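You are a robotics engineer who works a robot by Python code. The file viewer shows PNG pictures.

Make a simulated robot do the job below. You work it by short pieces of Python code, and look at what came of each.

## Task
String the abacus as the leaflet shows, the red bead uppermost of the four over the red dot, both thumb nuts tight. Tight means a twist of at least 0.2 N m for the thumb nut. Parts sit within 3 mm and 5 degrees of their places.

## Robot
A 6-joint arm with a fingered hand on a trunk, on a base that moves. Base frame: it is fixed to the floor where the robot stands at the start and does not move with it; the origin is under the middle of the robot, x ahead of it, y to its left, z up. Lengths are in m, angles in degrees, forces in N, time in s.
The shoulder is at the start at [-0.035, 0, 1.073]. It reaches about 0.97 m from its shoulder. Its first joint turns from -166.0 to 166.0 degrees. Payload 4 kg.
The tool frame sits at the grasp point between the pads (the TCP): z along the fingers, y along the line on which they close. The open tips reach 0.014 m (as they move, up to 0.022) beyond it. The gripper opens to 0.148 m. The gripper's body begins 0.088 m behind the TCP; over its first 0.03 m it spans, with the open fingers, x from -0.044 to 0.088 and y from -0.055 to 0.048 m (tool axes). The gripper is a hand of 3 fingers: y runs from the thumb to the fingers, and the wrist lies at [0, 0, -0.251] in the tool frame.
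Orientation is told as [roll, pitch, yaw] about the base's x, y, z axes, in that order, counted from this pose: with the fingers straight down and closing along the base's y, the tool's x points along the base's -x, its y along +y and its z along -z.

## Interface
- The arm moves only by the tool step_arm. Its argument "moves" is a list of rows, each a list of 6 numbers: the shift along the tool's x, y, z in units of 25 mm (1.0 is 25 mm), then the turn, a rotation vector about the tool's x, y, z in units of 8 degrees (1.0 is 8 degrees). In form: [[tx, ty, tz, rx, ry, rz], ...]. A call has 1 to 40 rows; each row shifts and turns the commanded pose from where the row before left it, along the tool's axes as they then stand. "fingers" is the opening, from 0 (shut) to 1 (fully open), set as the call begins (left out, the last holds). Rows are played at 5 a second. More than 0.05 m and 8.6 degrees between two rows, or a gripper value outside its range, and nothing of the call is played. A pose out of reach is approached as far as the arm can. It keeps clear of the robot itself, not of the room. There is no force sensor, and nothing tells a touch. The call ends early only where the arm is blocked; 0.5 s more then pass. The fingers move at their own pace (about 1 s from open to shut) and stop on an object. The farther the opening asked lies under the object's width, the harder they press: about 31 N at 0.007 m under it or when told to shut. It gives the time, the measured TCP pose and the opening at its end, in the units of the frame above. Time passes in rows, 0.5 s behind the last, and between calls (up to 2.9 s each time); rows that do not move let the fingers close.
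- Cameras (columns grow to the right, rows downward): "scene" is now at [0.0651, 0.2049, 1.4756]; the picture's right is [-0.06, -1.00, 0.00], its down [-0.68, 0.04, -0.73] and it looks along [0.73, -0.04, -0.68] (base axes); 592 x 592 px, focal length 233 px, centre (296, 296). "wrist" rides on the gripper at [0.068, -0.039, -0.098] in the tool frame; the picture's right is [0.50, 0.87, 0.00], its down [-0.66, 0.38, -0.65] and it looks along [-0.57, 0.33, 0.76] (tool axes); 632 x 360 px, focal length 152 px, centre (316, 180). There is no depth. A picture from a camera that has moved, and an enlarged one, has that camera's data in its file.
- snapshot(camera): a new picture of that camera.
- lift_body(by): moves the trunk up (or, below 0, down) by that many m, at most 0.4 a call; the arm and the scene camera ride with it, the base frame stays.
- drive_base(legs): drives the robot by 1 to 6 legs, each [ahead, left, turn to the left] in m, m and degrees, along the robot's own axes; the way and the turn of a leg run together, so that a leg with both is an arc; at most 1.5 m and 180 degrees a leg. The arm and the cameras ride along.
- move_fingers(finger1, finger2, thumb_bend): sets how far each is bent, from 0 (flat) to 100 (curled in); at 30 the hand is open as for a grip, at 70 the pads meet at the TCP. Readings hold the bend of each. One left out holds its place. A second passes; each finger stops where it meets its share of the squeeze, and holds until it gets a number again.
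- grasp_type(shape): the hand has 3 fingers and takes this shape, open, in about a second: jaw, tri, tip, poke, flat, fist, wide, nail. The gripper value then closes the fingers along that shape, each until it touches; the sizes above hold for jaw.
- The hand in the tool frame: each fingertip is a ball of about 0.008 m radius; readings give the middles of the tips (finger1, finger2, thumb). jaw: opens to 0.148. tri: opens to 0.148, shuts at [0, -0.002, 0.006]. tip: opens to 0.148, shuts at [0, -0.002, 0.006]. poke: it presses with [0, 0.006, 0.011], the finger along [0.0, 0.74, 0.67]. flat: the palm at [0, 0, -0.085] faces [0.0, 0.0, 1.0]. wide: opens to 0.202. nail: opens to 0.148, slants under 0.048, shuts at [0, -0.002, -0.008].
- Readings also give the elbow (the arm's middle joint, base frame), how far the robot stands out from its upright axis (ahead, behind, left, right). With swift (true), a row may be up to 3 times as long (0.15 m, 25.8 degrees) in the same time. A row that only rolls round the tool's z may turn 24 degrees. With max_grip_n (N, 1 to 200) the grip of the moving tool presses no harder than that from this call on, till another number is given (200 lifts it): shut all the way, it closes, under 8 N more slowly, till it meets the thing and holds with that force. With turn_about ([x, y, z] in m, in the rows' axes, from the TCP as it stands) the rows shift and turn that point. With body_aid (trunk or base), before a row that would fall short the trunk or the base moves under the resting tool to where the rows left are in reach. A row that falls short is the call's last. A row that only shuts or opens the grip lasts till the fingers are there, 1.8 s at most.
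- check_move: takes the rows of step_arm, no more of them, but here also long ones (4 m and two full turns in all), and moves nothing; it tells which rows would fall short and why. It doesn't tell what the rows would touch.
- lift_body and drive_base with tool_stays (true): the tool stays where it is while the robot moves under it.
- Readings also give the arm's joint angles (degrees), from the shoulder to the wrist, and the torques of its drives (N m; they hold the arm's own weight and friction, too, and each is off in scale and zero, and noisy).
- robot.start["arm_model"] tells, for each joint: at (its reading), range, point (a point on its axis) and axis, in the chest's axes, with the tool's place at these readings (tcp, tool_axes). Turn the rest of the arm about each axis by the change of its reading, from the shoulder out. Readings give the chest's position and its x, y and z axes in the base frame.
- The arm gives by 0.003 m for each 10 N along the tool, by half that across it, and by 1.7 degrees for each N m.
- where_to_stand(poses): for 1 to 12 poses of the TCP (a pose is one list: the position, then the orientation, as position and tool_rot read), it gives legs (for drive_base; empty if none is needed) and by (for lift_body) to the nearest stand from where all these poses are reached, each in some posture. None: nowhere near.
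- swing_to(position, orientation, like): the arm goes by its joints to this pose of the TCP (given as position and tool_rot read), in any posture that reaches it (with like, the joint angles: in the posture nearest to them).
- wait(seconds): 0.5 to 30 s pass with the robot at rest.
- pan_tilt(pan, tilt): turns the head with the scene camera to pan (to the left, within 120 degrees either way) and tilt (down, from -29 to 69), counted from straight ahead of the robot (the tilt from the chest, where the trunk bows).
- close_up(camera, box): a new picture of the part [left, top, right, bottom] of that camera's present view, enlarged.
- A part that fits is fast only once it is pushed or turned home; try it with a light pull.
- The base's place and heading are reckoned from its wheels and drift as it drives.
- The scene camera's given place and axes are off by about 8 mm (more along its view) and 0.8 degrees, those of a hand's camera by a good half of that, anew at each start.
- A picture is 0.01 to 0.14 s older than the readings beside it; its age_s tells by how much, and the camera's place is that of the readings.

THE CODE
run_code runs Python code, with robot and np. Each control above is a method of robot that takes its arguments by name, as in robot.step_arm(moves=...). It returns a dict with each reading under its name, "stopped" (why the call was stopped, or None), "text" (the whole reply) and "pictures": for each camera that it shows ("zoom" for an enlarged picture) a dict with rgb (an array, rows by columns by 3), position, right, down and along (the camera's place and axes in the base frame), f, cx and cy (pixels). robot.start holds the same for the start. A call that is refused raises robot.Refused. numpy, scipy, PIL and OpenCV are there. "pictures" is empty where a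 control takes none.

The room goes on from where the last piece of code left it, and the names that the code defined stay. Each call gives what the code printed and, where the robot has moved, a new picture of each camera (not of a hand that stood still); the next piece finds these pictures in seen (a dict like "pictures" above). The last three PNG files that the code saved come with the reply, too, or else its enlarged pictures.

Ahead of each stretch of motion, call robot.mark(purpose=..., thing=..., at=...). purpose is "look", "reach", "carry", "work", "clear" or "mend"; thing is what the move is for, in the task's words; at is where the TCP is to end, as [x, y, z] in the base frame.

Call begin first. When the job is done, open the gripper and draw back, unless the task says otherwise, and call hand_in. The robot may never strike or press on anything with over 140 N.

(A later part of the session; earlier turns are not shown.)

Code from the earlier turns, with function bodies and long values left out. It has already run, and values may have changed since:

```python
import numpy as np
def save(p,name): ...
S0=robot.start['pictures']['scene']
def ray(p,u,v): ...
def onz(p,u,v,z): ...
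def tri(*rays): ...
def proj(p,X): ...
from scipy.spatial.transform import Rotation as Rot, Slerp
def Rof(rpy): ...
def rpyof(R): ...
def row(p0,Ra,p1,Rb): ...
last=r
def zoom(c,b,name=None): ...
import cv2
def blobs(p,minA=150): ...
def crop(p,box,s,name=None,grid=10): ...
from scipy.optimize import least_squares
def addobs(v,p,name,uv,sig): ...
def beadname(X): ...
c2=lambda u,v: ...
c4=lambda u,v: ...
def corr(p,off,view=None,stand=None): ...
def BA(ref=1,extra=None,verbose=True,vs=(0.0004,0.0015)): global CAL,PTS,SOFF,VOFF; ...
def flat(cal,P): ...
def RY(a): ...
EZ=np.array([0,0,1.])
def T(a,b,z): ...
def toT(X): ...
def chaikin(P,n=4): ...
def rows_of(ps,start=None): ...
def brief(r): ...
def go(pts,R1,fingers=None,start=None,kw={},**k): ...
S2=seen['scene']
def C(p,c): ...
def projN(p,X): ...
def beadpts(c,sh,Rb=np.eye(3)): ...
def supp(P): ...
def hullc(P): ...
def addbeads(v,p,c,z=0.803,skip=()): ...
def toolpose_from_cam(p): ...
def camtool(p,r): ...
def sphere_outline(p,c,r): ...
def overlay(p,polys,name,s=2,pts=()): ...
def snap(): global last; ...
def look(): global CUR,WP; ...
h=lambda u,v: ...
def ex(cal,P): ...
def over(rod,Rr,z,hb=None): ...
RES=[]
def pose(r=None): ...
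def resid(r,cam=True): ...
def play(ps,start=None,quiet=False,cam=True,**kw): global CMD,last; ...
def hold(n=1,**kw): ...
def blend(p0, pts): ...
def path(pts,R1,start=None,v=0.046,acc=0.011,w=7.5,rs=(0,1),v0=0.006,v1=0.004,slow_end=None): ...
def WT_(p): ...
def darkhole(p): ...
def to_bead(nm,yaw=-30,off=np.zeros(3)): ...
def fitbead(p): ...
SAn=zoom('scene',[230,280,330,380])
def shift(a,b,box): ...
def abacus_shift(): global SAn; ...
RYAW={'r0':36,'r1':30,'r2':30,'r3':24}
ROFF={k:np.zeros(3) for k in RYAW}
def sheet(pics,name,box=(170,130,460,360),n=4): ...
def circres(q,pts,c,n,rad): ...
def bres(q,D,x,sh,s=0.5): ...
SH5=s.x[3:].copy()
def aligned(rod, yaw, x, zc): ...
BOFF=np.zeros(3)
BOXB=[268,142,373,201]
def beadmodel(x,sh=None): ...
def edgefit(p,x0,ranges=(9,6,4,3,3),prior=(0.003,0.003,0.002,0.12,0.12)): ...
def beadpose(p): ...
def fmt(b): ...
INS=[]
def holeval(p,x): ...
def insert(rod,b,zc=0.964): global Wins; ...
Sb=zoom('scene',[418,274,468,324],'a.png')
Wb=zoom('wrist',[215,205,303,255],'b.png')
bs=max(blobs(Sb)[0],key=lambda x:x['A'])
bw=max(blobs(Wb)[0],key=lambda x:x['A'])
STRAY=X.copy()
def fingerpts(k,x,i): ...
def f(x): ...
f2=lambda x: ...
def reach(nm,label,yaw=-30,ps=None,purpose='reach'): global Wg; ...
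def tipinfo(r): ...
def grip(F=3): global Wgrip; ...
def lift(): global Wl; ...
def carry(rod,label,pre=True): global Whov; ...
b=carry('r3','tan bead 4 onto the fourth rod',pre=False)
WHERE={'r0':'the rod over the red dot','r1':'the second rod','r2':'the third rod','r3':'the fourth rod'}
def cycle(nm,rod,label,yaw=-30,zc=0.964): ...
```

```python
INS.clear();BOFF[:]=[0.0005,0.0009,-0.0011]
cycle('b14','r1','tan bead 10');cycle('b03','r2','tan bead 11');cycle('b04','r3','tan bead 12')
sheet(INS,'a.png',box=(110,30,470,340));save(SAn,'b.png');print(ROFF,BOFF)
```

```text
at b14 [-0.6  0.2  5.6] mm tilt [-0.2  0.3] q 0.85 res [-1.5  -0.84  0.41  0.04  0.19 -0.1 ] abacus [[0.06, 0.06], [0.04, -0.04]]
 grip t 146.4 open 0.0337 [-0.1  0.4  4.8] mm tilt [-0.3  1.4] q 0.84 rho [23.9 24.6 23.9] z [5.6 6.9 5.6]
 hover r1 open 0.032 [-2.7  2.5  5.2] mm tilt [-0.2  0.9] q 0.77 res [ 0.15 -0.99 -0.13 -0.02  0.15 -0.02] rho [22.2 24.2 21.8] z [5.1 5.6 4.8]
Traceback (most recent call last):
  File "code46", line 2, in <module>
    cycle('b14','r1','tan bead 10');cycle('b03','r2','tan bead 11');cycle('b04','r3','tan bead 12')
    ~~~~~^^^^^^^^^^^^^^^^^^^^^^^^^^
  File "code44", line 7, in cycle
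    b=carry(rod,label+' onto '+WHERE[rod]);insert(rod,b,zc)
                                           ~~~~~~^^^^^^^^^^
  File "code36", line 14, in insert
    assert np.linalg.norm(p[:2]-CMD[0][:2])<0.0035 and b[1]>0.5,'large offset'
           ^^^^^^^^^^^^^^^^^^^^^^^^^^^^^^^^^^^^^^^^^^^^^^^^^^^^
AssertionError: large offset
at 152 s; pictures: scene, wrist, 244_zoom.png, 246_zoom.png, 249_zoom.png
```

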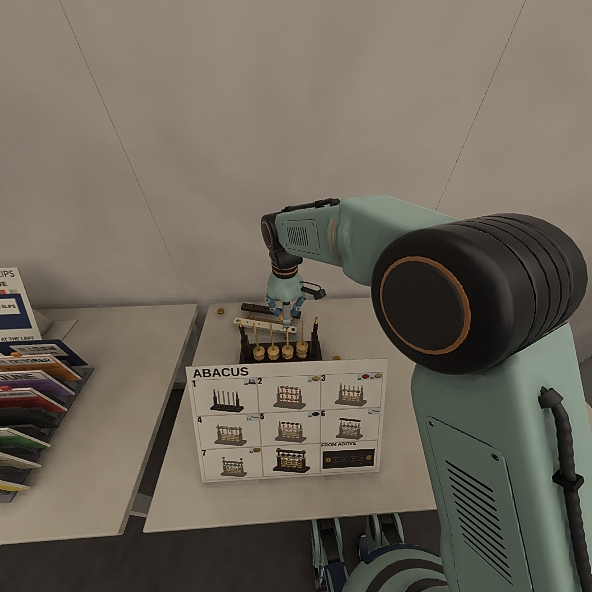

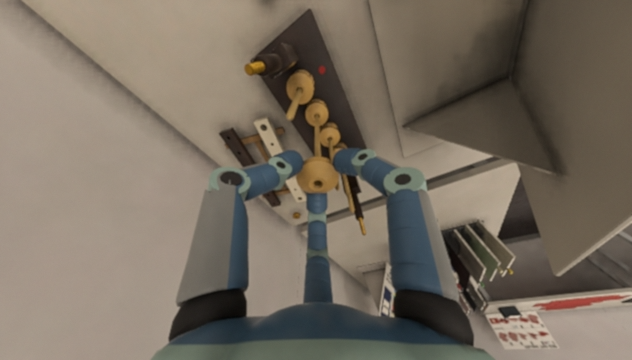

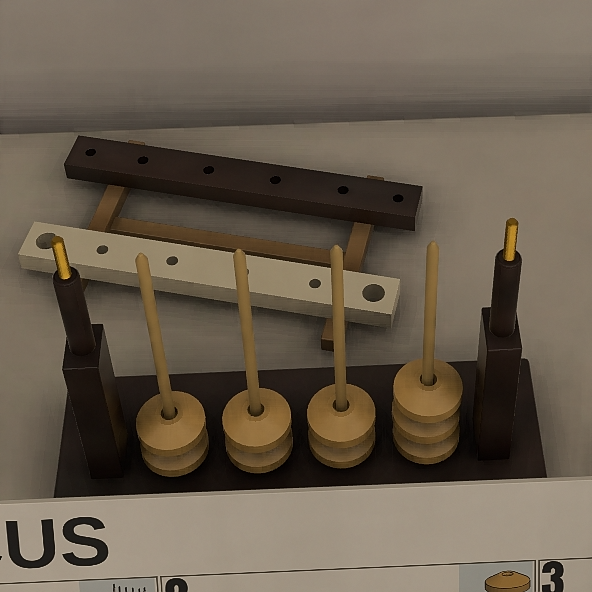

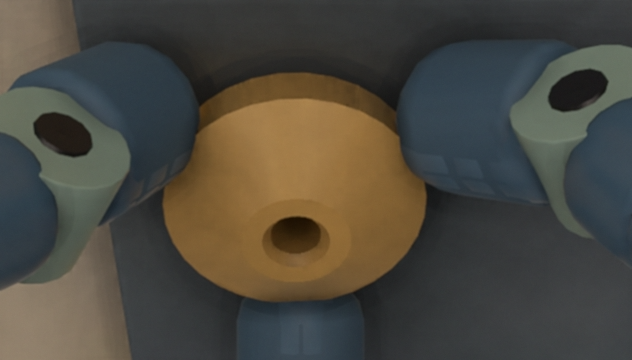

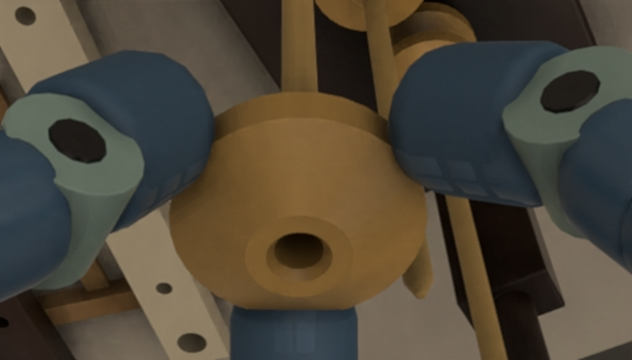

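```python
def insert(rod,b,zc=0.964,ratio=1.25):
    global Wins
    x=b[0].copy()
    if np.degrees(np.hypot(*x[3:]))<1.8: x[3:]=0
    p,R=aligned(rod,RYAW[rod],x,zc);off=np.linalg.norm(p[:2]-CMD[0][:2])
    assert off<0.006 and b[1]>0.5 and np.degrees(np.hypot(*x[3:]))<6,'large offset'
    t0=np.array(last['joint torques'])
    if off>0.002 or x[3:].any():
        pre=[(np.r_[p[:2],CMD[0][2]-0.002],R),(np.r_[p[:2],CMD[0][2]-0.005],R)];ps=pre+path([p],R,start=pre[-1],v=0.009,v1=0.006)
    else: ps=path([(np.r_[p[:2],CMD[0][2]-0.005],0.001,0.001),p],R,v=0.010,v1=0.006)
    r=play(ps,quiet=True);Wins=zoom('wrist',BOXB);INS.append(Wins)
    b2=edgefit(Wins,b[0],ranges=(9,6,4,3));mv=(b2[0]-b[0]);h0,h1=holeval(Whov,b[0]),holeval(Wins,b2[0])
    print(' in',rod,'open',r['opening'],'res',r['e'].round(2),'dtq',(np.array(r['joint torques'])-t0).round(2)[[0,1,3,4,5]],'moved',(mv[:3]*1000).round(1),np.degrees(mv[3:]).round(1),'q %.2f'%b2[1],'hole %d->%d'%(h0,h1))
    assert not r['stopped'] and np.linalg.norm(mv[:3])<0.003 and b2[1]>0.45 and r['e'][2]<2.5 and h1>h0*ratio,'check insertion'
    d=R@mv[:3];ROFF[rod][:2]+=0.6*d[:2]
insert('r1',beadpose(Whov))
cycle('b03','r2','tan bead 11');cycle('b04','r3','tan bead 12')
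sheet(INS,'a.png',box=(110,30,470,340));save(SAn,'b.png');print(ROFF,BOFF)
```

```text
in r1 open 0.0316 res [ 0.07 -1.2   0.9   0.05  0.08 -0.04] dtq [-0.35  1.45  0.11 -0.11 -0.1 ] moved [0.5 0.3 0.1] [-0.2 -0.7] q 0.82 hole 34->85
at b03 [0.2 1.1 5.3] mm tilt [-0.5  0.2] q 0.92 res [-1.05 -1.15  0.76 -0.05 -0.04  0.27] abacus [[-0.02, 0.01], [-0.07, 0.07]]
 grip t 161.0 open 0.0347 [ 0.8 -0.3  5.5] mm tilt [-0.5 -0.7] q 0.92 rho [24.2 23.6 25.1] z [5.8 6.  5.5]
 hover r2 open 0.0349 [ 0.2 -0.3  5.6] mm tilt [-0.3 -0.4] q 0.84 res [ 0.25 -1.58  0.18  0.04  0.41 -0.3 ] rho [23.3 23.6 25.7] z [5.2 6.  5.1]
 in r2 open 0.0349 res [-0.01 -0.51  0.68  0.04  0.35 -0.28] dtq [-0.25  0.04  0.1  -0.19 -0.09] moved [ 0.3  0.1 -0.2] [-0.3 -0.3] q 0.86 hole 41->92
at b04 [ 0.1 -0.4  4.8] mm tilt [-0.2  0.3] q 0.91 res [-0.67 -0.46  0.79  0.04  0.14 -0.03] abacus [[-0.01, -0.0], [-0.02, 0.02]]
 grip t 175.8 open 0.035 [-0.7 -1.4  4.3] mm tilt [-2.3 -1.9] q 0.86 rho [22.9 24.2 26.4] z [4.9 5.  5.9]
Traceback (most recent call last):
  File "code47", line 17, in <module>
    cycle('b03','r2','tan bead 11');cycle('b04','r3','tan bead 12')
                                    ~~~~~^^^^^^^^^^^^^^^^^^^^^^^^^^
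  File "code44", line 6, in cycle
    assert ok,'grip doubtful'
           ^^
AssertionError: grip doubtful
at 176 s; pictures: scene, wrist, 268_zoom.png, 269_zoom.png, 271_zoom.png
```

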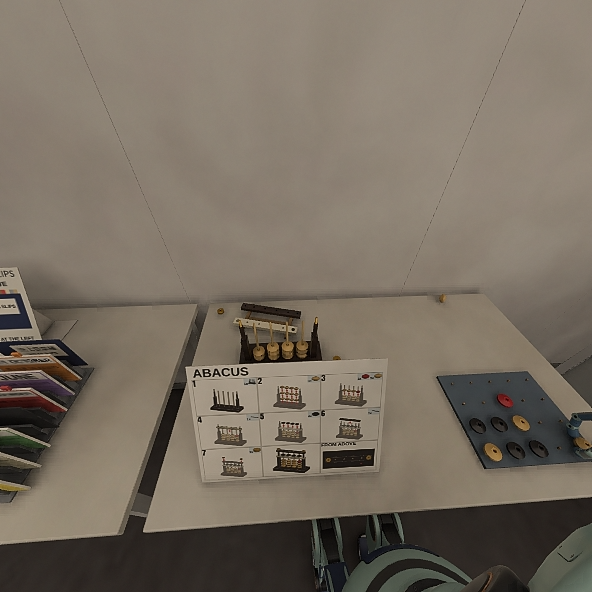

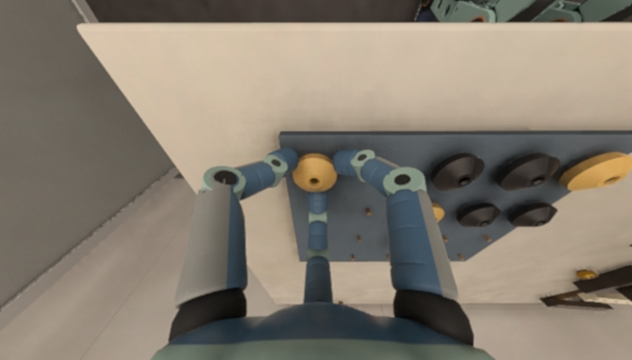

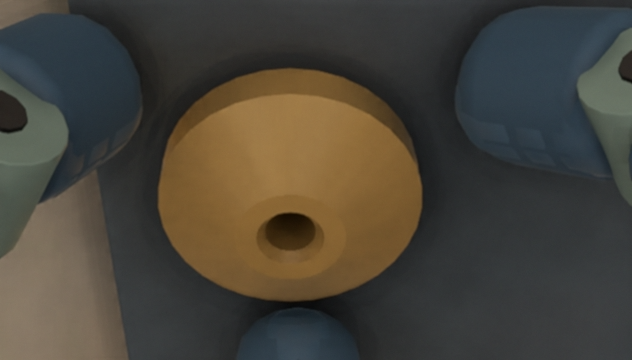

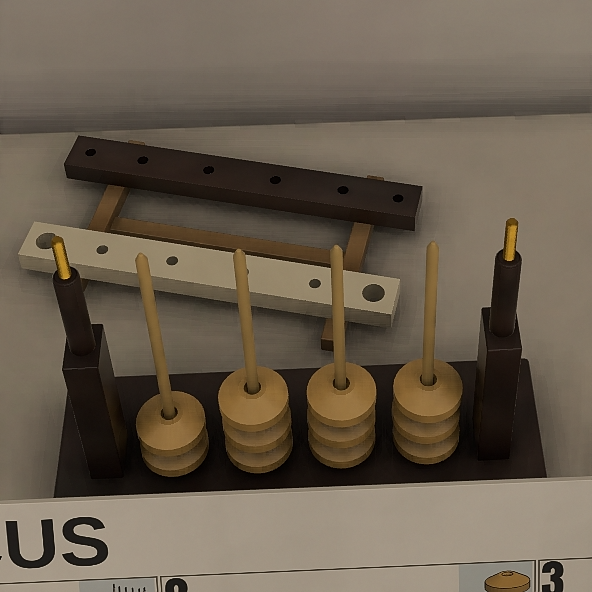

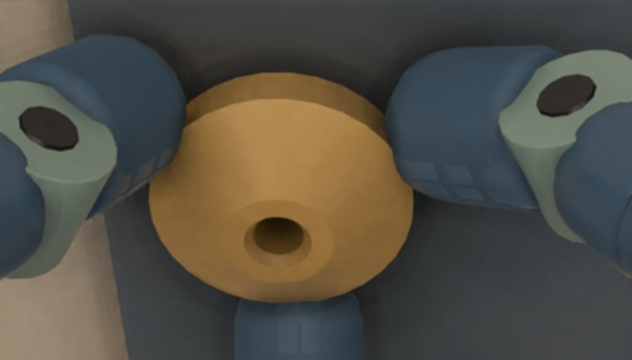

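```python
robot.mark(purpose='carry',thing='tan bead 12 onto the fourth rod',at=[float(PTS['r3'][0]),float(PTS['r3'][1]),0.9695])
P,R=pose();r=play([(P+[0,0,0.002],R),(P+[0,0,0.005],R)],quiet=True,cam=False)
Wl=zoom('wrist',BOXB);bp=beadpose(Wl);print(r['opening'],fmt(bp),tipinfo(r))
```

```text
0.0342 [-0.6 -0.9  4.5] mm tilt [-2.1 -1.1] q 0.84 rho [23.3 24.8 26.4] z [6.  6.  5.9]
at 177 s; pictures: scene, wrist, 274_zoom.png
```

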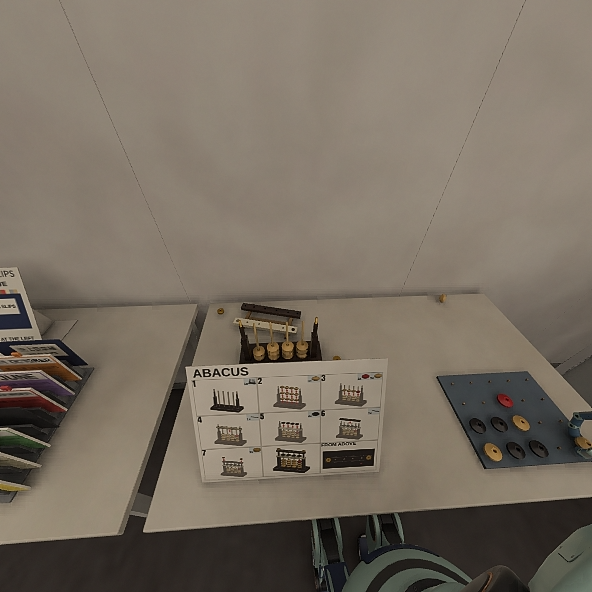

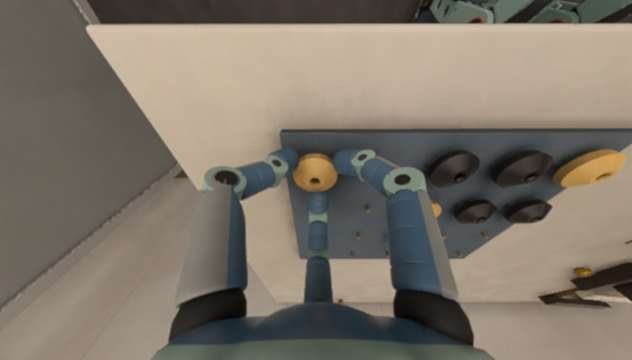

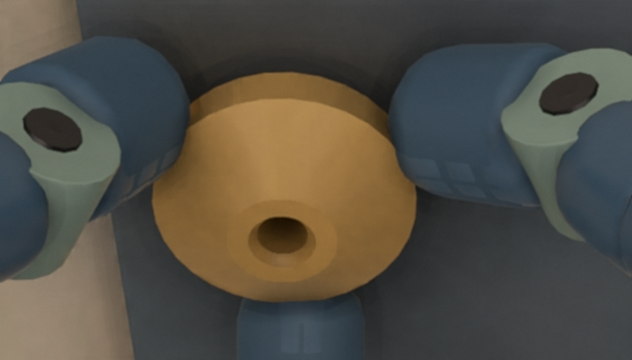

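```python
INS.clear()
b=carry('r3','tan bead 12 onto the fourth rod');insert('r3',b)
cycle('b22','r0','red bead')
sheet(INS,'a.png',box=(110,30,470,340));save(SAn,'b.png');print(ROFF,BOFF)
```

```text
hover r3 open 0.0341 [-1.  -1.   4.7] mm tilt [-2.4 -1.1] q 0.79 res [ 1.58 -0.35  0.85  0.11  0.21 -0.15] rho [22.5 24.8 26.4] z [5.6 6.3 5.9]
 in r3 open 0.0337 res [ 1.64 -0.95  0.28 -0.03  0.37 -0.16] dtq [ 1.22  0.68 -0.1  -0.39  0.03] moved [ 0.9  0.8 -0.7] [-0.5  0.4] q 0.80 hole 40->92
at b22 [0.3 0.6 4.7] mm tilt [-0.4 -0. ] q 0.83 res [-2.64 -0.66  0.6  -0.22  0.2  -0.  ] abacus [[-0.14, -0.04], [-0.18, 0.15]]
 grip t 191.7 open 0.0334 [0.3 0.  4.9] mm tilt [-0.9 -0.7] q 0.87 rho [23.8 25.5 24.7] z [6.1 6.5 6.2]
 hover r0 open 0.0341 [-0.2 -0.1  5.2] mm tilt [-1.6 -1.3] q 0.84 res [ 1.24 -2.13  0.05  0.02  0.11 -0.17] rho [23.  25.5 24.7] z [6.5 6.5 6.2]
 in r0 open 0.0327 res [-0.03 -1.79 -0.09  0.01  0.29 -0.16] dtq [ 0.06  1.88 -0.68 -0.15 -0.12] moved [0.2 0.5 0.4] [1.  0.5] q 0.83 hole 31->79
{'r0': array([0.0007, 0.0004, 0.    ]), 'r1': array([0.0014, 0.0005, 0.    ]), 'r2': array([0.0018, 0.0005, 0.    ]), 'r3': array([0.001 , 0.0005, 0.    ])} [ 0.0016  0.0004 -0.0016]
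at 198 s; pictures: scene, wrist, a.png, b.png
```

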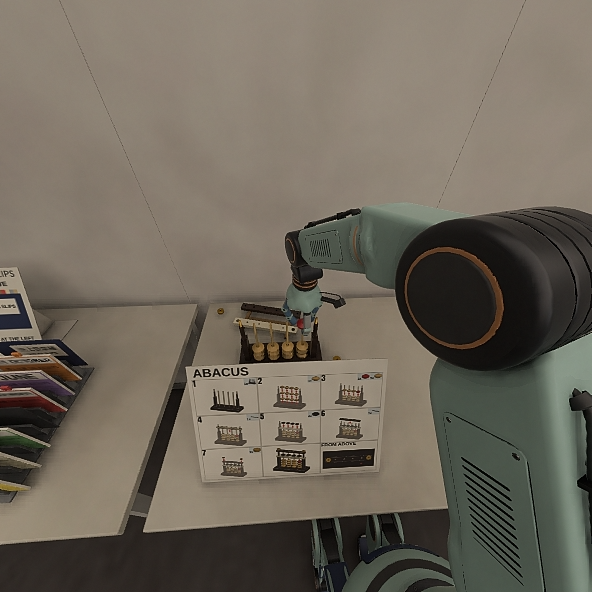

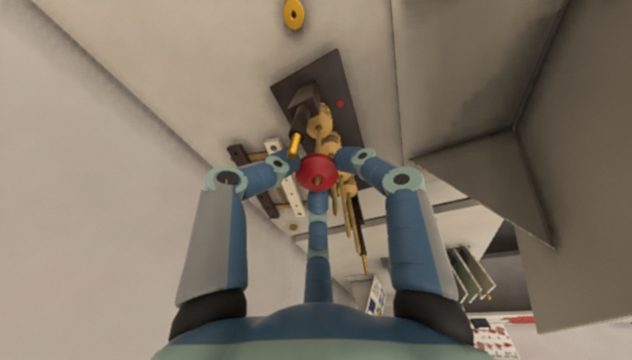

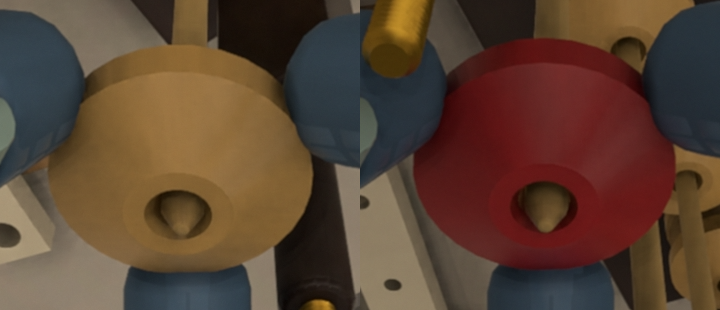

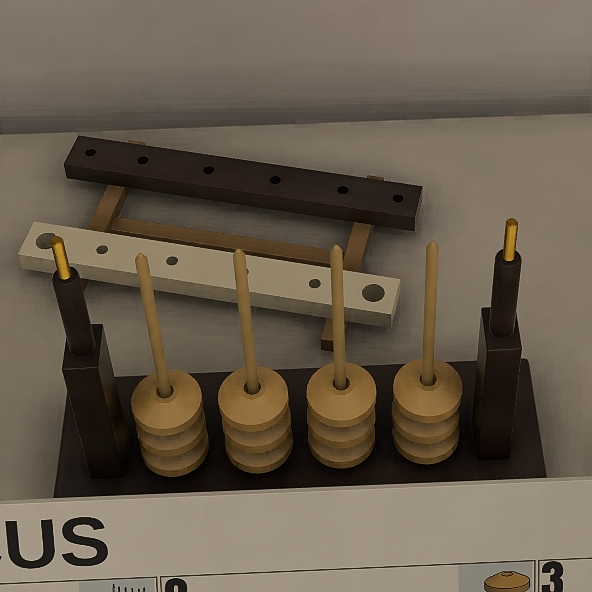

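```python
INS.clear()
cycle('b12','r3','tan bead 13');cycle('b00','r2','tan bead 14',yaw=-60)
sheet(INS,'a.png',box=(110,30,470,340));save(SAn,'b.png');print(ROFF,BOFF)
```

```text
at b12 [1.  0.8 6.2] mm tilt [-0.5  0.3] q 0.86 res [-0.13 -0.66  2.89 -0.04  0.09  0.  ] abacus [[-0.08, -0.02], [-0.12, 0.09]]
  trimmed [-0.5  0.6 -1.3]
 grip t 205.6 open 0.0341 [0.3 0.7 3.7] mm tilt [-1.1  0.5] q 0.86 rho [24.7 25.7 23.5] z [5.5 5.9 6.6]
 hover r3 open 0.0351 [0.2 0.3 3.6] mm tilt [-1.3 -0.7] q 0.83 res [ 1.74 -0.48  0.05 -0.02  0.16 -0.04] rho [23.8 25.9 23.5] z [5.1 5.8 6.6]
 in r3 open 0.0355 res [ 1.5   0.16  0.65 -0.06  0.2  -0.09] dtq [-0.32 -0.65  0.33 -0.09 -0.22] moved [ 0.6  0.4 -0.3] [-0.1 -0. ] q 0.85 hole 38->88
at b00 [-0.3  0.4  4.9] mm tilt [-0.3  0.2] q 0.93 res [-0.57 -0.01  1.89  0.03  0.12 -0.07] abacus [[-0.15, -0.04], [-0.24, 0.18]]
 grip t 219.9 open 0.034 [-1.4  0.1  4.9] mm tilt [-1.5 -0. ] q 0.85 rho [23.6 25.1 25.7] z [6.2 5.6 6.5]
Traceback (most recent call last):
  File "code50", line 2, in <module>
    cycle('b12','r3','tan bead 13');cycle('b00','r2','tan bead 14',yaw=-60)
                                    ~~~~~^^^^^^^^^^^^^^^^^^^^^^^^^^^^^^^^^^
  File "code44", line 6, in cycle
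    assert ok,'grip doubtful'
           ^^
AssertionError: grip doubtful
at 220 s; pictures: scene, wrist, 310_zoom.png, 311_zoom.png, 313_zoom.png
```

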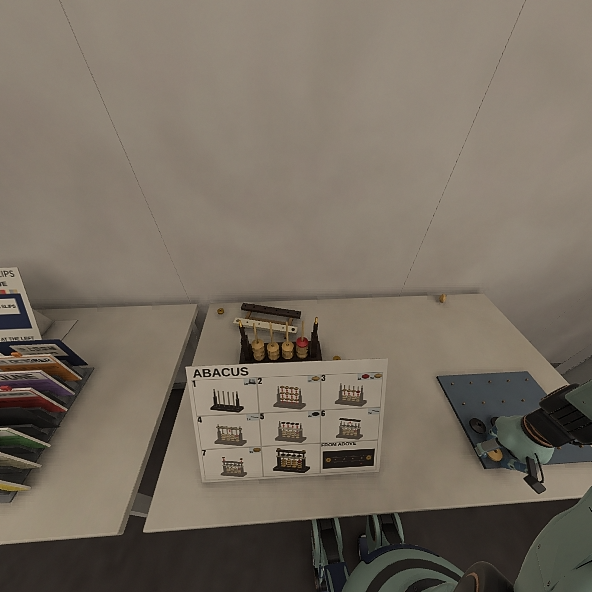

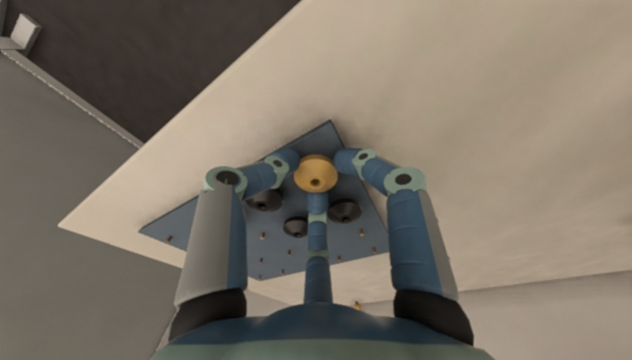

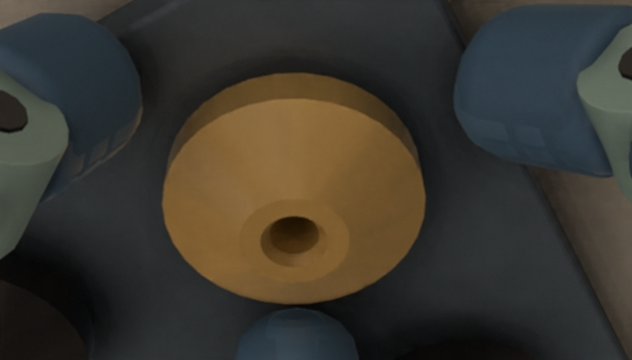

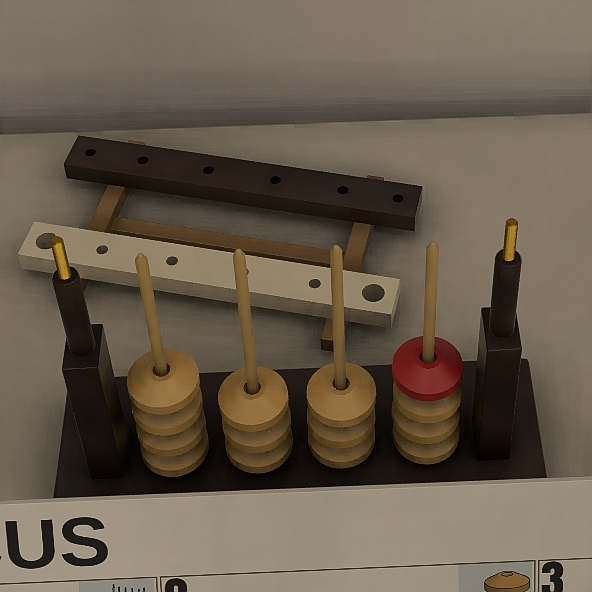

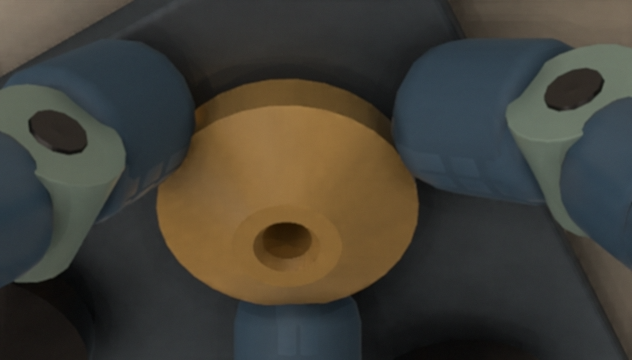

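```python
b=carry('r2','tan bead 14 onto the third rod');insert('r2',b)
sheet(INS,'a.png',box=(110,30,470,340));print(ROFF,BOFF)
print(np.array([np.r_[toT(c),e.mean(0)] for c,e in RES[-30:]]).round(2))
```

```text
hover r2 open 0.0321 [-0.6  0.8  5.4] mm tilt [1.2 0.6] q 0.77 res [ 1.51 -0.93  0.66 -0.02  0.36 -0.02] rho [23.6 24.  22.5] z [6.2 5.3 4.9]
 in r2 open 0.033 res [ 2.19 -0.9   1.    0.11  0.33  0.05] dtq [ 1.01 -0.42  0.22 -0.44 -0.28] moved [-2.   2.1  2.8] [-1.3 -5.4] q 0.45 hole 38->55
Traceback (most recent call last):
  File "code51", line 1, in <module>
    b=carry('r2','tan bead 14 onto the third rod');insert('r2',b)
                                                   ~~~~~~^^^^^^^^
  File "code47", line 14, in insert
    assert not r['stopped'] and np.linalg.norm(mv[:3])<0.003 and b2[1]>0.45 and r['e'][2]<2.5 and h1>h0*ratio,'check insertion'
           ^^^^^^^^^^^^^^^^^^^^^^^^^^^^^^^^^^^^^^^^^^^^^^^^^^^^^^^^^^^^^^^^^^^^^^^^^^^^^^^^^^^^^^^^^^^^^^^^^^
AssertionError: check insertion
at 227 s; pictures: scene, wrist, 317_zoom.png, 320_zoom.png
```

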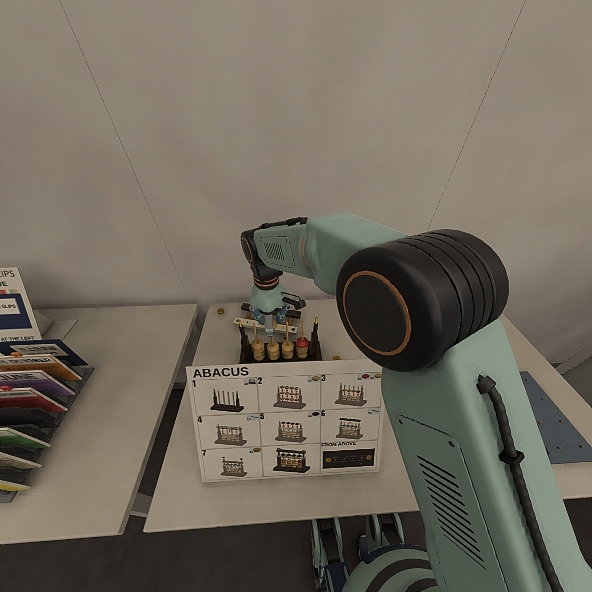

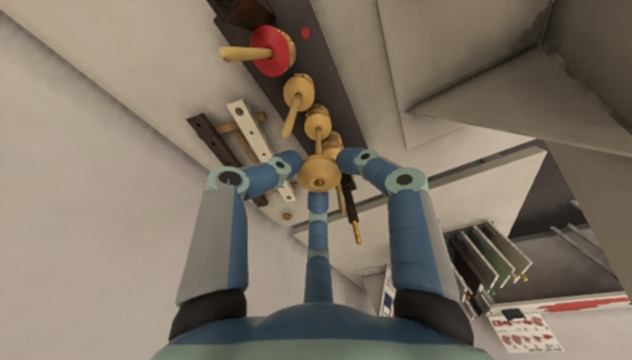

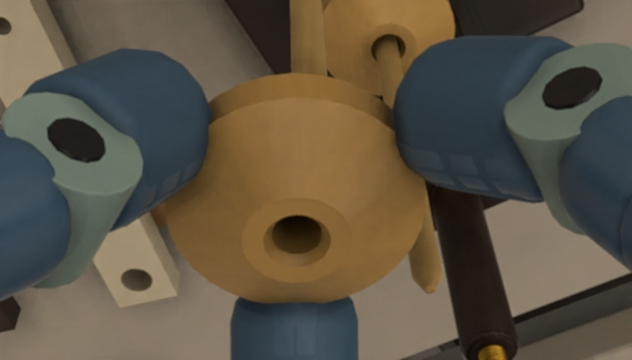

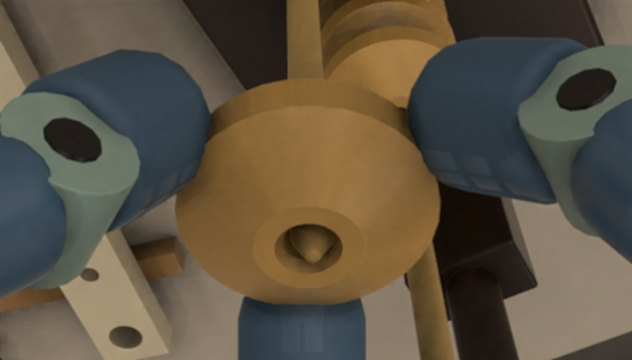

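```python
def wheelpts(x):
    n=T(np.cos(x[3])*np.cos(x[4]),np.sin(x[3])*np.cos(x[4]),np.sin(x[4]));a=np.cross(n,EZ);a/=np.linalg.norm(a)
    return beadpts(x[:3],SH5[:4],np.c_[a,np.cross(n,a),n])
def fitwheel(views,x0):
    f=lambda x:np.concatenate([supp(projN(q,wheelpts(x)))-(supp(b['cont'])+0.2) for q,b in views])
    s=least_squares(f,x0,x_scale=[1e-3]*3+[.02]*2,loss='soft_l1');return s.x,np.std(s.fun)
xw,e=fitwheel([(C(Sb,'scene'),bs),(C(Wb,'wrist'),bw)],np.r_[STRAY,np.pi/2,0]);print(toT(xw[:3]),np.degrees(xw[3:]),e)
def seam(p,uvs):
    o=None;ds=[]
    for uv in uvs: o,d=ray(p,*uv);ds.append(d[:2]/np.linalg.norm(d[:2]))
    return np.r_[o[:2],0],np.r_[np.mean(ds,0),0],ds
for a_,b_ in [([(302,20),(301,150),(300,240)],[(523,0),(462,150),(404,290)]),([(0,186),(45,240),(85,286)],[(60,0),(124,150),(185,296)])]:
    A_=seam(C(S0,'scene'),a_);B_=seam(C(S2,'scene'),b_);print(toT(tri(A_[:2],B_[:2])[0]),A_[2],B_[2])
q=C(S2,'scene')
for uv in [(144,531),(313,520),(520,503)]: print('front',toT(onz(q,*uv,0.781)))
q=C(Sb,'scene')
for uv in [(0,258),(590,238)]: print('back',toT(onz(q,*uv,0.781)))
q=C(Wb,'wrist')
for uv in [(180,181),(620,181)]: print('back w',toT(onz(q,*uv,0.781)))
print(last['robot x, y, heading'],last['stands out'])
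print(np.array([np.r_[toT(c),e.mean(0)] for c,e in RES[-24:]]).round(2))
```

```text
[ 0.9747 -0.2341  0.7985] [67.4868 -0.5799] 1.1832563902433004
[ 1.0231 -0.0761  0.    ] [array([ 0.997 , -0.0775]), array([ 0.9967, -0.0812]), array([ 0.9965, -0.0841])] [array([ 0.9205, -0.3906]), array([ 0.9182, -0.396 ]), array([ 0.9154, -0.4026])]
[1.0535 0.8525 0.    ] [array([0.6849, 0.7286]), array([0.6859, 0.7277]), array([0.6898, 0.724 ])] [array([0.7584, 0.6518]), array([0.7576, 0.6527]), array([0.7522, 0.6589])]
front [0.3362 0.7436 0.781 ]
front [0.3325 0.3869 0.781 ]
front [ 0.3334 -0.0828  0.781 ]
back [ 1.0139 -0.152   0.781 ]
back [ 1.0133 -0.3784  0.781 ]
back w [ 1.0111 -0.3096  0.781 ]
back w [ 1.0113 -0.1068  0.781 ]
[0.1828, 0.2643, 11.5] [0.557, 0.302, 0.339, 0.26]
[[ 0.73  0.43  1.    0.15 -0.99 -0.13 -0.02  0.15 -0.02]
 [ 0.73  0.42  0.97  0.07 -1.2   0.9   0.05  0.08 -0.04]
 [ 0.43 -0.25  0.81 -1.05 -1.15  0.76 -0.05 -0.04  0.27]
 [ 0.43 -0.25  0.81 -0.83 -0.98  1.28 -0.03 -0.09  0.2 ]
 [ 0.73  0.47  1.    0.25 -1.58  0.18  0.04  0.41 -0.3 ]
 [ 0.73  0.47  0.97 -0.01 -0.51  0.68  0.04  0.35 -0.28]
 [ 0.43 -0.31  0.81 -0.67 -0.46  0.79  0.04  0.14 -0.03]
 [ 0.43 -0.31  0.81 -0.3  -0.78  0.57  0.03  0.09  0.  ]
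 [ 0.43 -0.31  0.81  0.1   0.02  0.67  0.03  0.09  0.  ]
 [ 0.73  0.52  1.    1.58 -0.35  0.85  0.11  0.21 -0.15]
 [ 0.73  0.52  0.97  1.64 -0.95  0.28 -0.03  0.37 -0.16]
 [ 0.55 -0.19  0.81 -2.64 -0.66  0.6  -0.22  0.2  -0.  ]
 [ 0.55 -0.19  0.81 -2.93 -0.71  1.28 -0.25  0.19  0.  ]
 [ 0.73  0.38  1.    1.24 -2.13  0.05  0.02  0.11 -0.17]
 [ 0.73  0.38  0.97 -0.03 -1.79 -0.09  0.01  0.29 -0.16]
 [ 0.49 -0.19  0.81 -0.13 -0.66  2.89 -0.04  0.09  0.  ]
 [ 0.49 -0.19  0.8  -0.1   0.18  0.71 -0.06  0.13  0.  ]
 [ 0.49 -0.19  0.8  -0.1   0.08  0.81 -0.06  0.13  0.  ]
 [ 0.73  0.52  1.    1.74 -0.48  0.05 -0.02  0.16 -0.04]
 [ 0.73  0.52  0.97  1.5   0.16  0.65 -0.06  0.2  -0.09]
 [ 0.43 -0.07  0.8  -0.57 -0.01  1.89  0.03  0.12 -0.07]
 [ 0.43 -0.07  0.8  -0.14 -0.47  2.43  0.01  0.14 -0.1 ]
 [ 0.73  0.47  1.    1.51 -0.93  0.66 -0.02  0.36 -0.02]
 [ 0.73  0.47  0.97  2.19 -0.9   1.    0.11  0.33  0.05]]
at 227 s; pictures: none, as the robot has not moved
```

```python
q=C(Sb,'scene');overlay(q,[cv2.convexHull(projN(q,wheelpts(xw)).astype(np.float32))[:,0]],'c.png',s=1)
P,R=pose();tg=T(0.83,0.16,1.0)
ps=[CMD]+path([(np.r_[P[:2],1.035],0.03,0.03),(T(0.76,0.27,1.03),0.08,0.06),tg],RY(37.5),rs=(0.3,1))
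robot.mark(purpose='clear',thing='tan bead 14',at=[float(x) for x in tg])
r=play(ps,fingers=0.32)
print([s[0].tolist() for s in abacus_shift()]);save(SAn,'a.png');SAref=SAn
old=(np.array(r['robot x, y, heading']),CMD)
robot.mark(purpose='mend',thing='stray tan bead',at=[float(x) for x in T(0.853,-0.2,1.0)])
r=robot.drive_base(legs=[[0.022,-0.36,0.0]]);last=r;print(r['text'])
```

```text
t 230.1 pos [0.782, 0.3232, 1.0004] T [0.831  0.1594 1.0004] rot [0.4, 0.0, 48.8] open 0.0481 bend [57.0, 57.0, 57.0] stop None
   res [[1.13, -0.43, 0.4, 0.26, 0.3, -0.3], [2.46, -1.79, -1.21, 0.07, 0.29, -0.19]]
[[-0.09, -0.0], [-0.18, 0.15], [-0.1, -0.02]]
clock: 234.1
position: [0.8781, -0.0263, 0.9998]
tool_rot: [0.2, 0.0, 48.7]
opening: 0.0481
shape: jaw
bend: [57.0, 57.0, 57.0]
fingertips: [[0.0283, 0.016, 0.0059], [-0.0272, 0.0153, 0.0054], [-0.0002, -0.0318, 0.0063]]
joint angles: [6.3, 36.3, 0.0, 59.5, 1.3, 74.8, -133.5]
joint torques: [0.61, -32.22, -0.22, -6.61, -0.01, -0.04, 0.05]
elbow: [0.5393, -0.0572, 1.3035]
trunk travel left (down, up): [-0.225, 0.092]
robot x, y, heading: [0.2817, -0.086, 12.0]
stands out: [0.651, 0.302, 0.339, 0.26]
chest position: [0.2146, -0.0978, 1.0783]
chest axes: [[0.9649, 0.2011, -0.1687], [-0.204, 0.979, 0.0002], [0.1652, 0.0342, 0.9857]]
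head pan, tilt: [-3.2, 43.2]
at 234 s; pictures: scene, wrist, c.png, a.png
```

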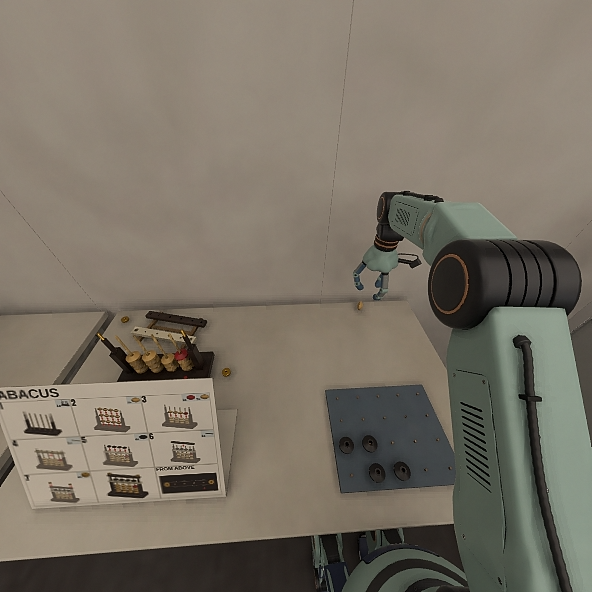

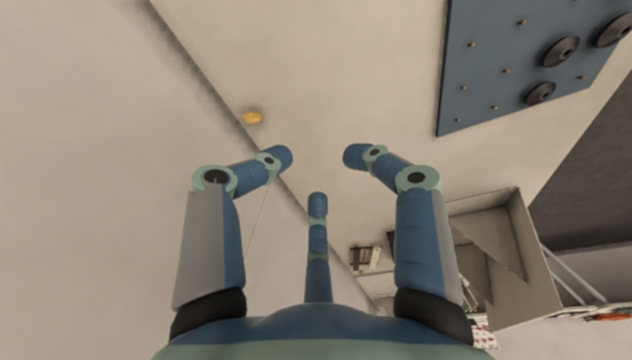

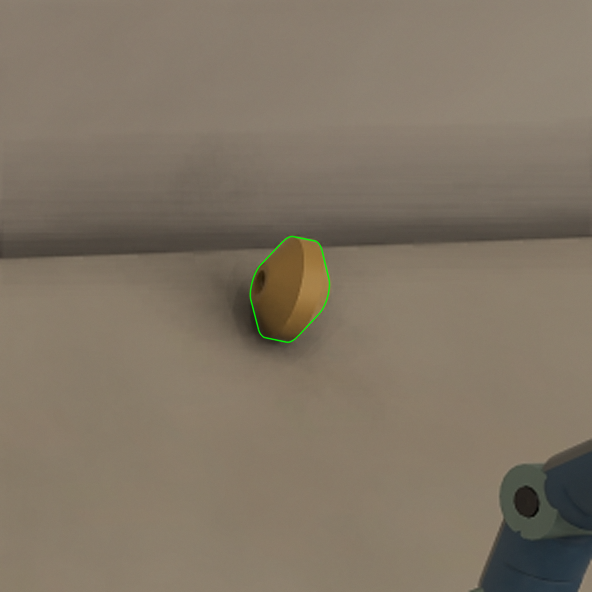

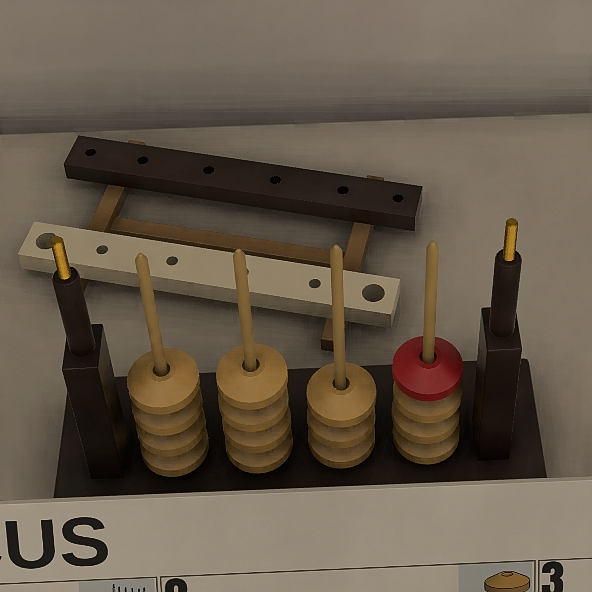

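```python
def avgpose():
    P1,R1=pose(last);P2,R2=look()
    return (P1+P2)/2,Rot.from_matrix([R1,R2]).mean().as_matrix()
CMD=avgpose();print(toT(CMD[0]),rpyof(CMD[1]))
S8=seen['scene'];W8=seen['wrist']
Sb2=zoom('scene',[335,281,385,331],'a.png');Wb2=zoom('wrist',[208,93,296,143],'b.png')
def big(p): return max(blobs(p)[0],key=lambda x:x['A'])
xw2,e=fitwheel([(C(Sb2,'scene'),big(Sb2)),(C(Wb2,'wrist'),big(Wb2))],xw);print(toT(xw2[:3]),np.degrees(xw2[3:]),e)
A_=seam(C(S8,'scene'),[(353,0),(338,150),(322,295)]);print(A_[2])
B_=seam(C(S2,'scene'),[(523,0),(462,150),(404,290)]);D_=seam(C(W8,'wrist'),[(267,190),(249,250)]);E_=seam(C(S0,'scene'),[(302,20),(301,150),(300,240)])
print(toT(tri(A_[:2],B_[:2])[0]),toT(tri(A_[:2],D_[:2])[0]),tri(A_[:2],B_[:2],D_[:2],E_[:2]))
def wheelgrasp(x,tilt=12,up=0.002,side=0.0037):
    az=np.degrees(x[3]);n=T(np.cos(x[3]),np.sin(x[3]),0)
    R=Rot.from_rotvec(-n*np.radians(tilt)).as_matrix()@RY(az-30)
    return x[:3]+n*(-side)+R[:,2]*(-0.0035-up),R
pg,Rg=wheelgrasp(xw2);print(toT(pg),toT(Rg[:,2]),rpyof(Rg))
hov=pg-Rg[:,2]*0.06
ps=path([(hov+[0,0,0.05]-Rg[:,2]*0.02,0.05,0.03),hov],Rg,v=0.03)
print(robot.check_move(moves=rows_of(ps+[(pg,Rg)]))['text'])
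```

```text
[ 0.8547 -0.2028  0.9983] [ 0.2439  0.0592 48.755 ]
[ 0.9725 -0.2355  0.7972] [70.5492 -1.1115] 3.162361194118906
[array([ 1.    , -0.0069]), array([ 0.9999, -0.0115]), array([ 0.9999, -0.0127])]
[ 1.0354 -0.0847  0.    ] [ 1.0321 -0.0841  0.    ] (array([1.0291, 0.1272, 0.    ]), [0.001997615089808797, 0.0008715794099957153, 0.00021102747271156685, 0.0029300121633000498])
[ 0.9702 -0.2386  0.8025] [ 0.196  -0.0692 -0.9781] [-10.4302  -5.967   52.6944]
every row is in reach
fingertips at the last pose, as now bent (base frame): [[0.97, -0.051, 0.792], [1.003, -0.008, 0.797], [1.024, -0.059, 0.803]]
at 234 s; pictures: scene, wrist, a.png, b.png
```

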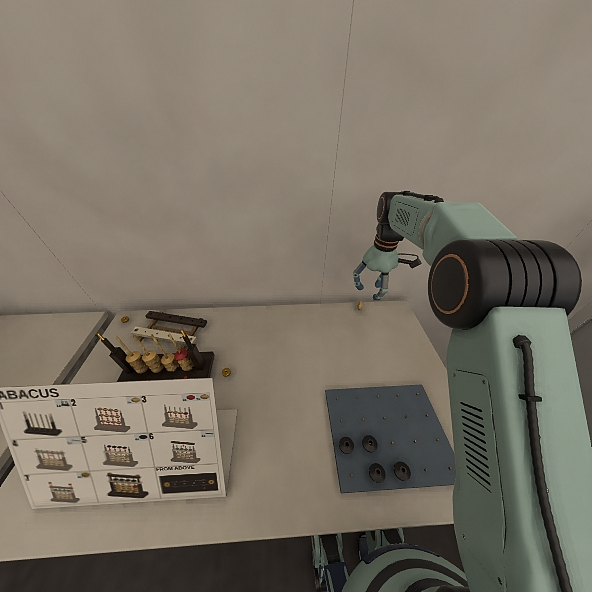

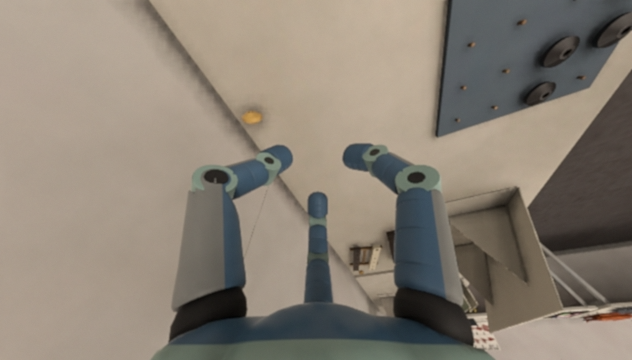

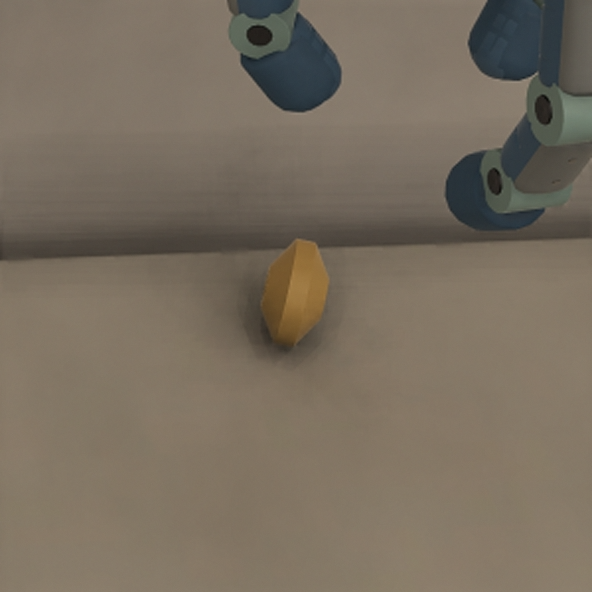

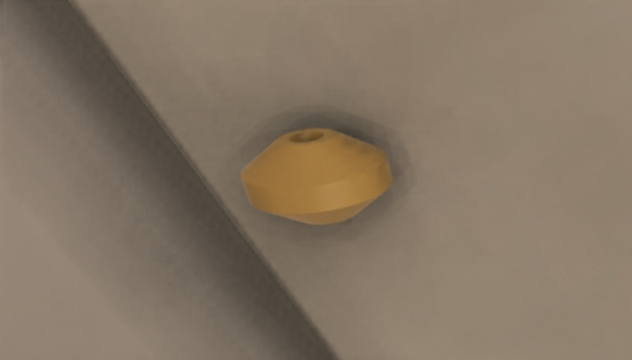

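```python
xw2[3]=np.radians(69)
pg,Rg=wheelgrasp(xw2);hov=pg-Rg[:,2]*0.05
robot.mark(purpose='mend',thing='stray tan bead',at=[float(x) for x in pg])
r=play(path([(hov-Rg[:,2]*0.06,0.05,0.04),hov],Rg,v=0.03))
Sb3=zoom('scene',[335,275,385,325],'a.png');Wb3=zoom('wrist',[268,112,373,171],'b.png')
bw3=big(Wb3);print(bw3['fill'])
def fitwheel_tool(p,x0,R,P):
    q=WT_(p);q2=dict(q);q2.update(position=P+R@q['position'],right=R@q['right'],down=R@q['down'],along=R@q['along']);return q2
q3=fitwheel_tool(Wb3,None,CMD[1],CMD[0])
xw3,e=fitwheel([(q3,bw3)],xw2);print(toT(xw3[:3]),np.degrees(xw3[3:]),e)
overlay(q3,[cv2.convexHull(projN(q3,wheelpts(xw3)).astype(np.float32))[:,0]],'b.png')
```

```text
t 237.0 pos [0.9871, -0.0385, 0.852] T [ 0.9592 -0.2362  0.852 ] rot [-10.5, -5.8, 50.8] open 0.0481 bend [57.0, 57.0, 57.0] stop None
   res [[-0.89, -1.63, 0.55, -0.17, 0.05, -0.35], [-1.54, -0.58, 0.11, -0.28, -0.06, -0.25]]
0.997007825221346
[ 0.9731 -0.2331  0.7967] [69.4318  0.1415] 0.7477053872996524
at 237 s; pictures: scene, wrist, a.png, b.png
```

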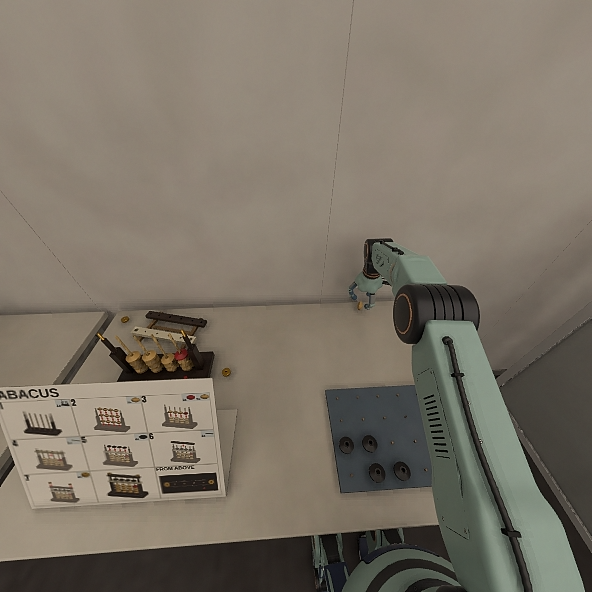

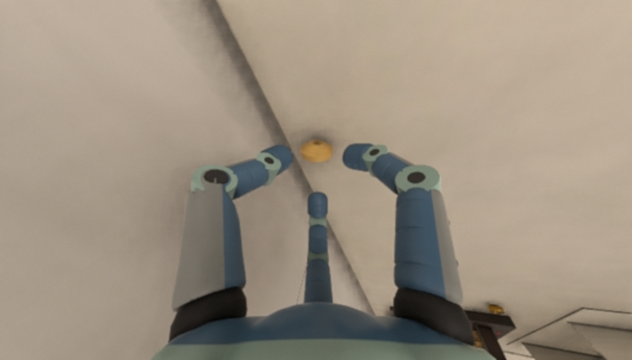

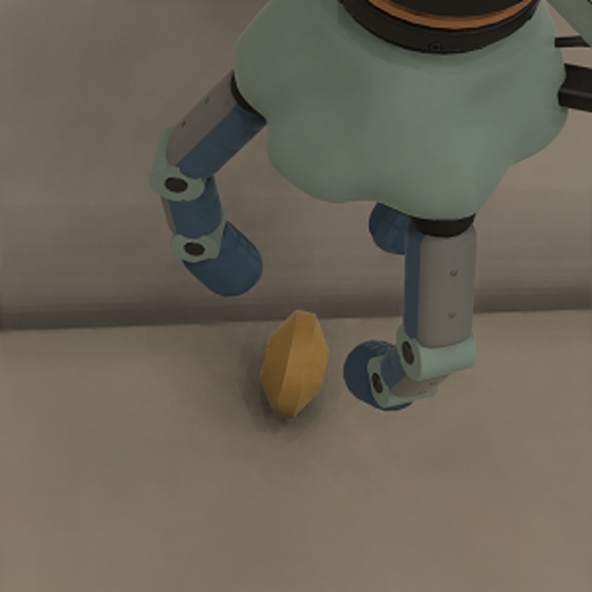

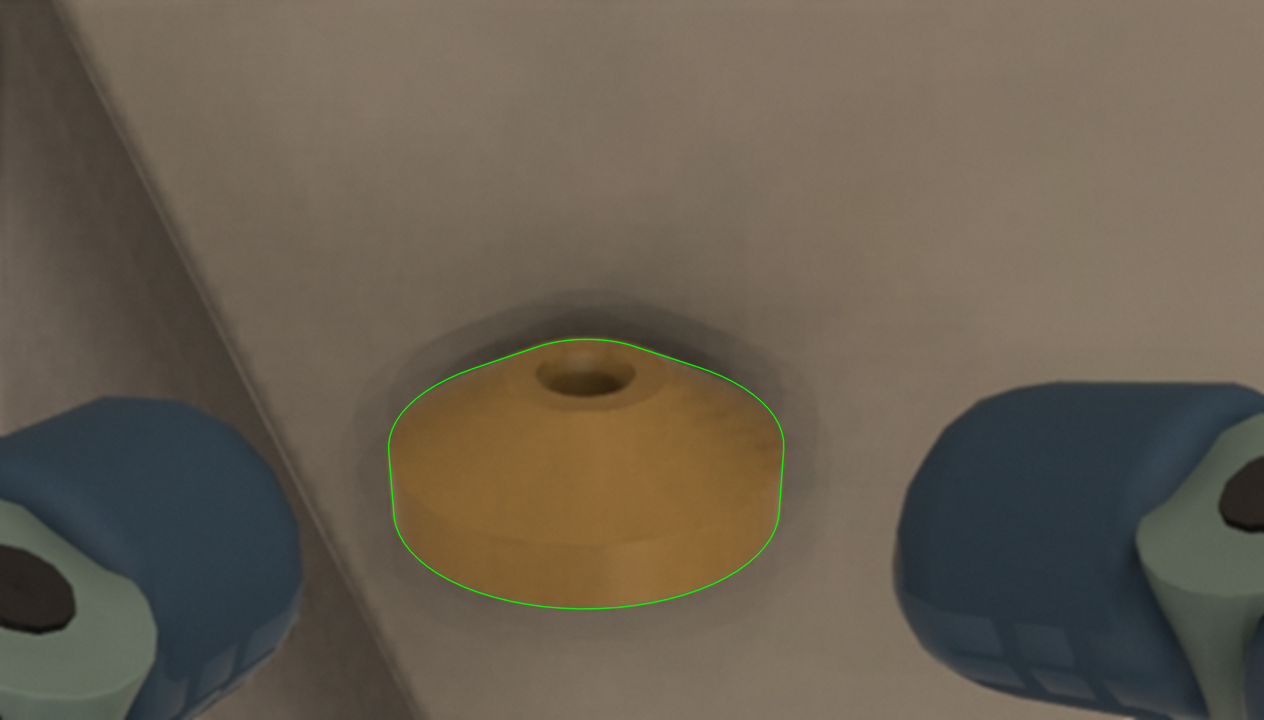

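```python
pg,Rg=wheelgrasp(xw3,up=0.003)
r=play(path([(pg-Rg[:,2]*0.03,0.005,0.005),pg],Rg,v=0.012));print(r['joint torques'],r['fingertips'])
Sb4=zoom('scene',[335,275,385,325],'a.png');Wb4=zoom('wrist',BOXB)
q4=fitwheel_tool(Wb4,None,CMD[1],CMD[0]);bw4=big(Wb4)
xw4,e=fitwheel([(q4,bw4)],xw3);print(toT(xw4[:3]),np.degrees(xw4[3:]),e,bw4['fill'],CMD[1].T@(xw4[:3]-CMD[0])*1000)
overlay(q4,[cv2.convexHull(projN(q4,wheelpts(xw4)).astype(np.float32))[:,0]],'b.png')
```

```text
t 238.5 pos [0.9987, -0.0368, 0.8033] T [ 0.9709 -0.2369  0.8033] rot [-10.5, -5.8, 51.4] open 0.0481 bend [57.0, 57.0, 57.0] stop None
   res [[0.52, -0.69, 0.24, -0.17, 0.05, -0.18], [-0.75, -1.43, -1.12, -0.16, 0.08, -0.14]]
[0.28, -38.29, -0.05, -6.42, -0.15, -0.44, 0.09] [[0.0283, 0.016, 0.0059], [-0.0272, 0.0153, 0.0054], [-0.0002, -0.0318, 0.0063]]
[ 0.9737 -0.2334  0.7979] [69.6991  0.9315] 0.4025959153389828 0.9987986993134145 [-3.5701  1.0487  5.4594]
at 238 s; pictures: scene, wrist, a.png, b.png
```

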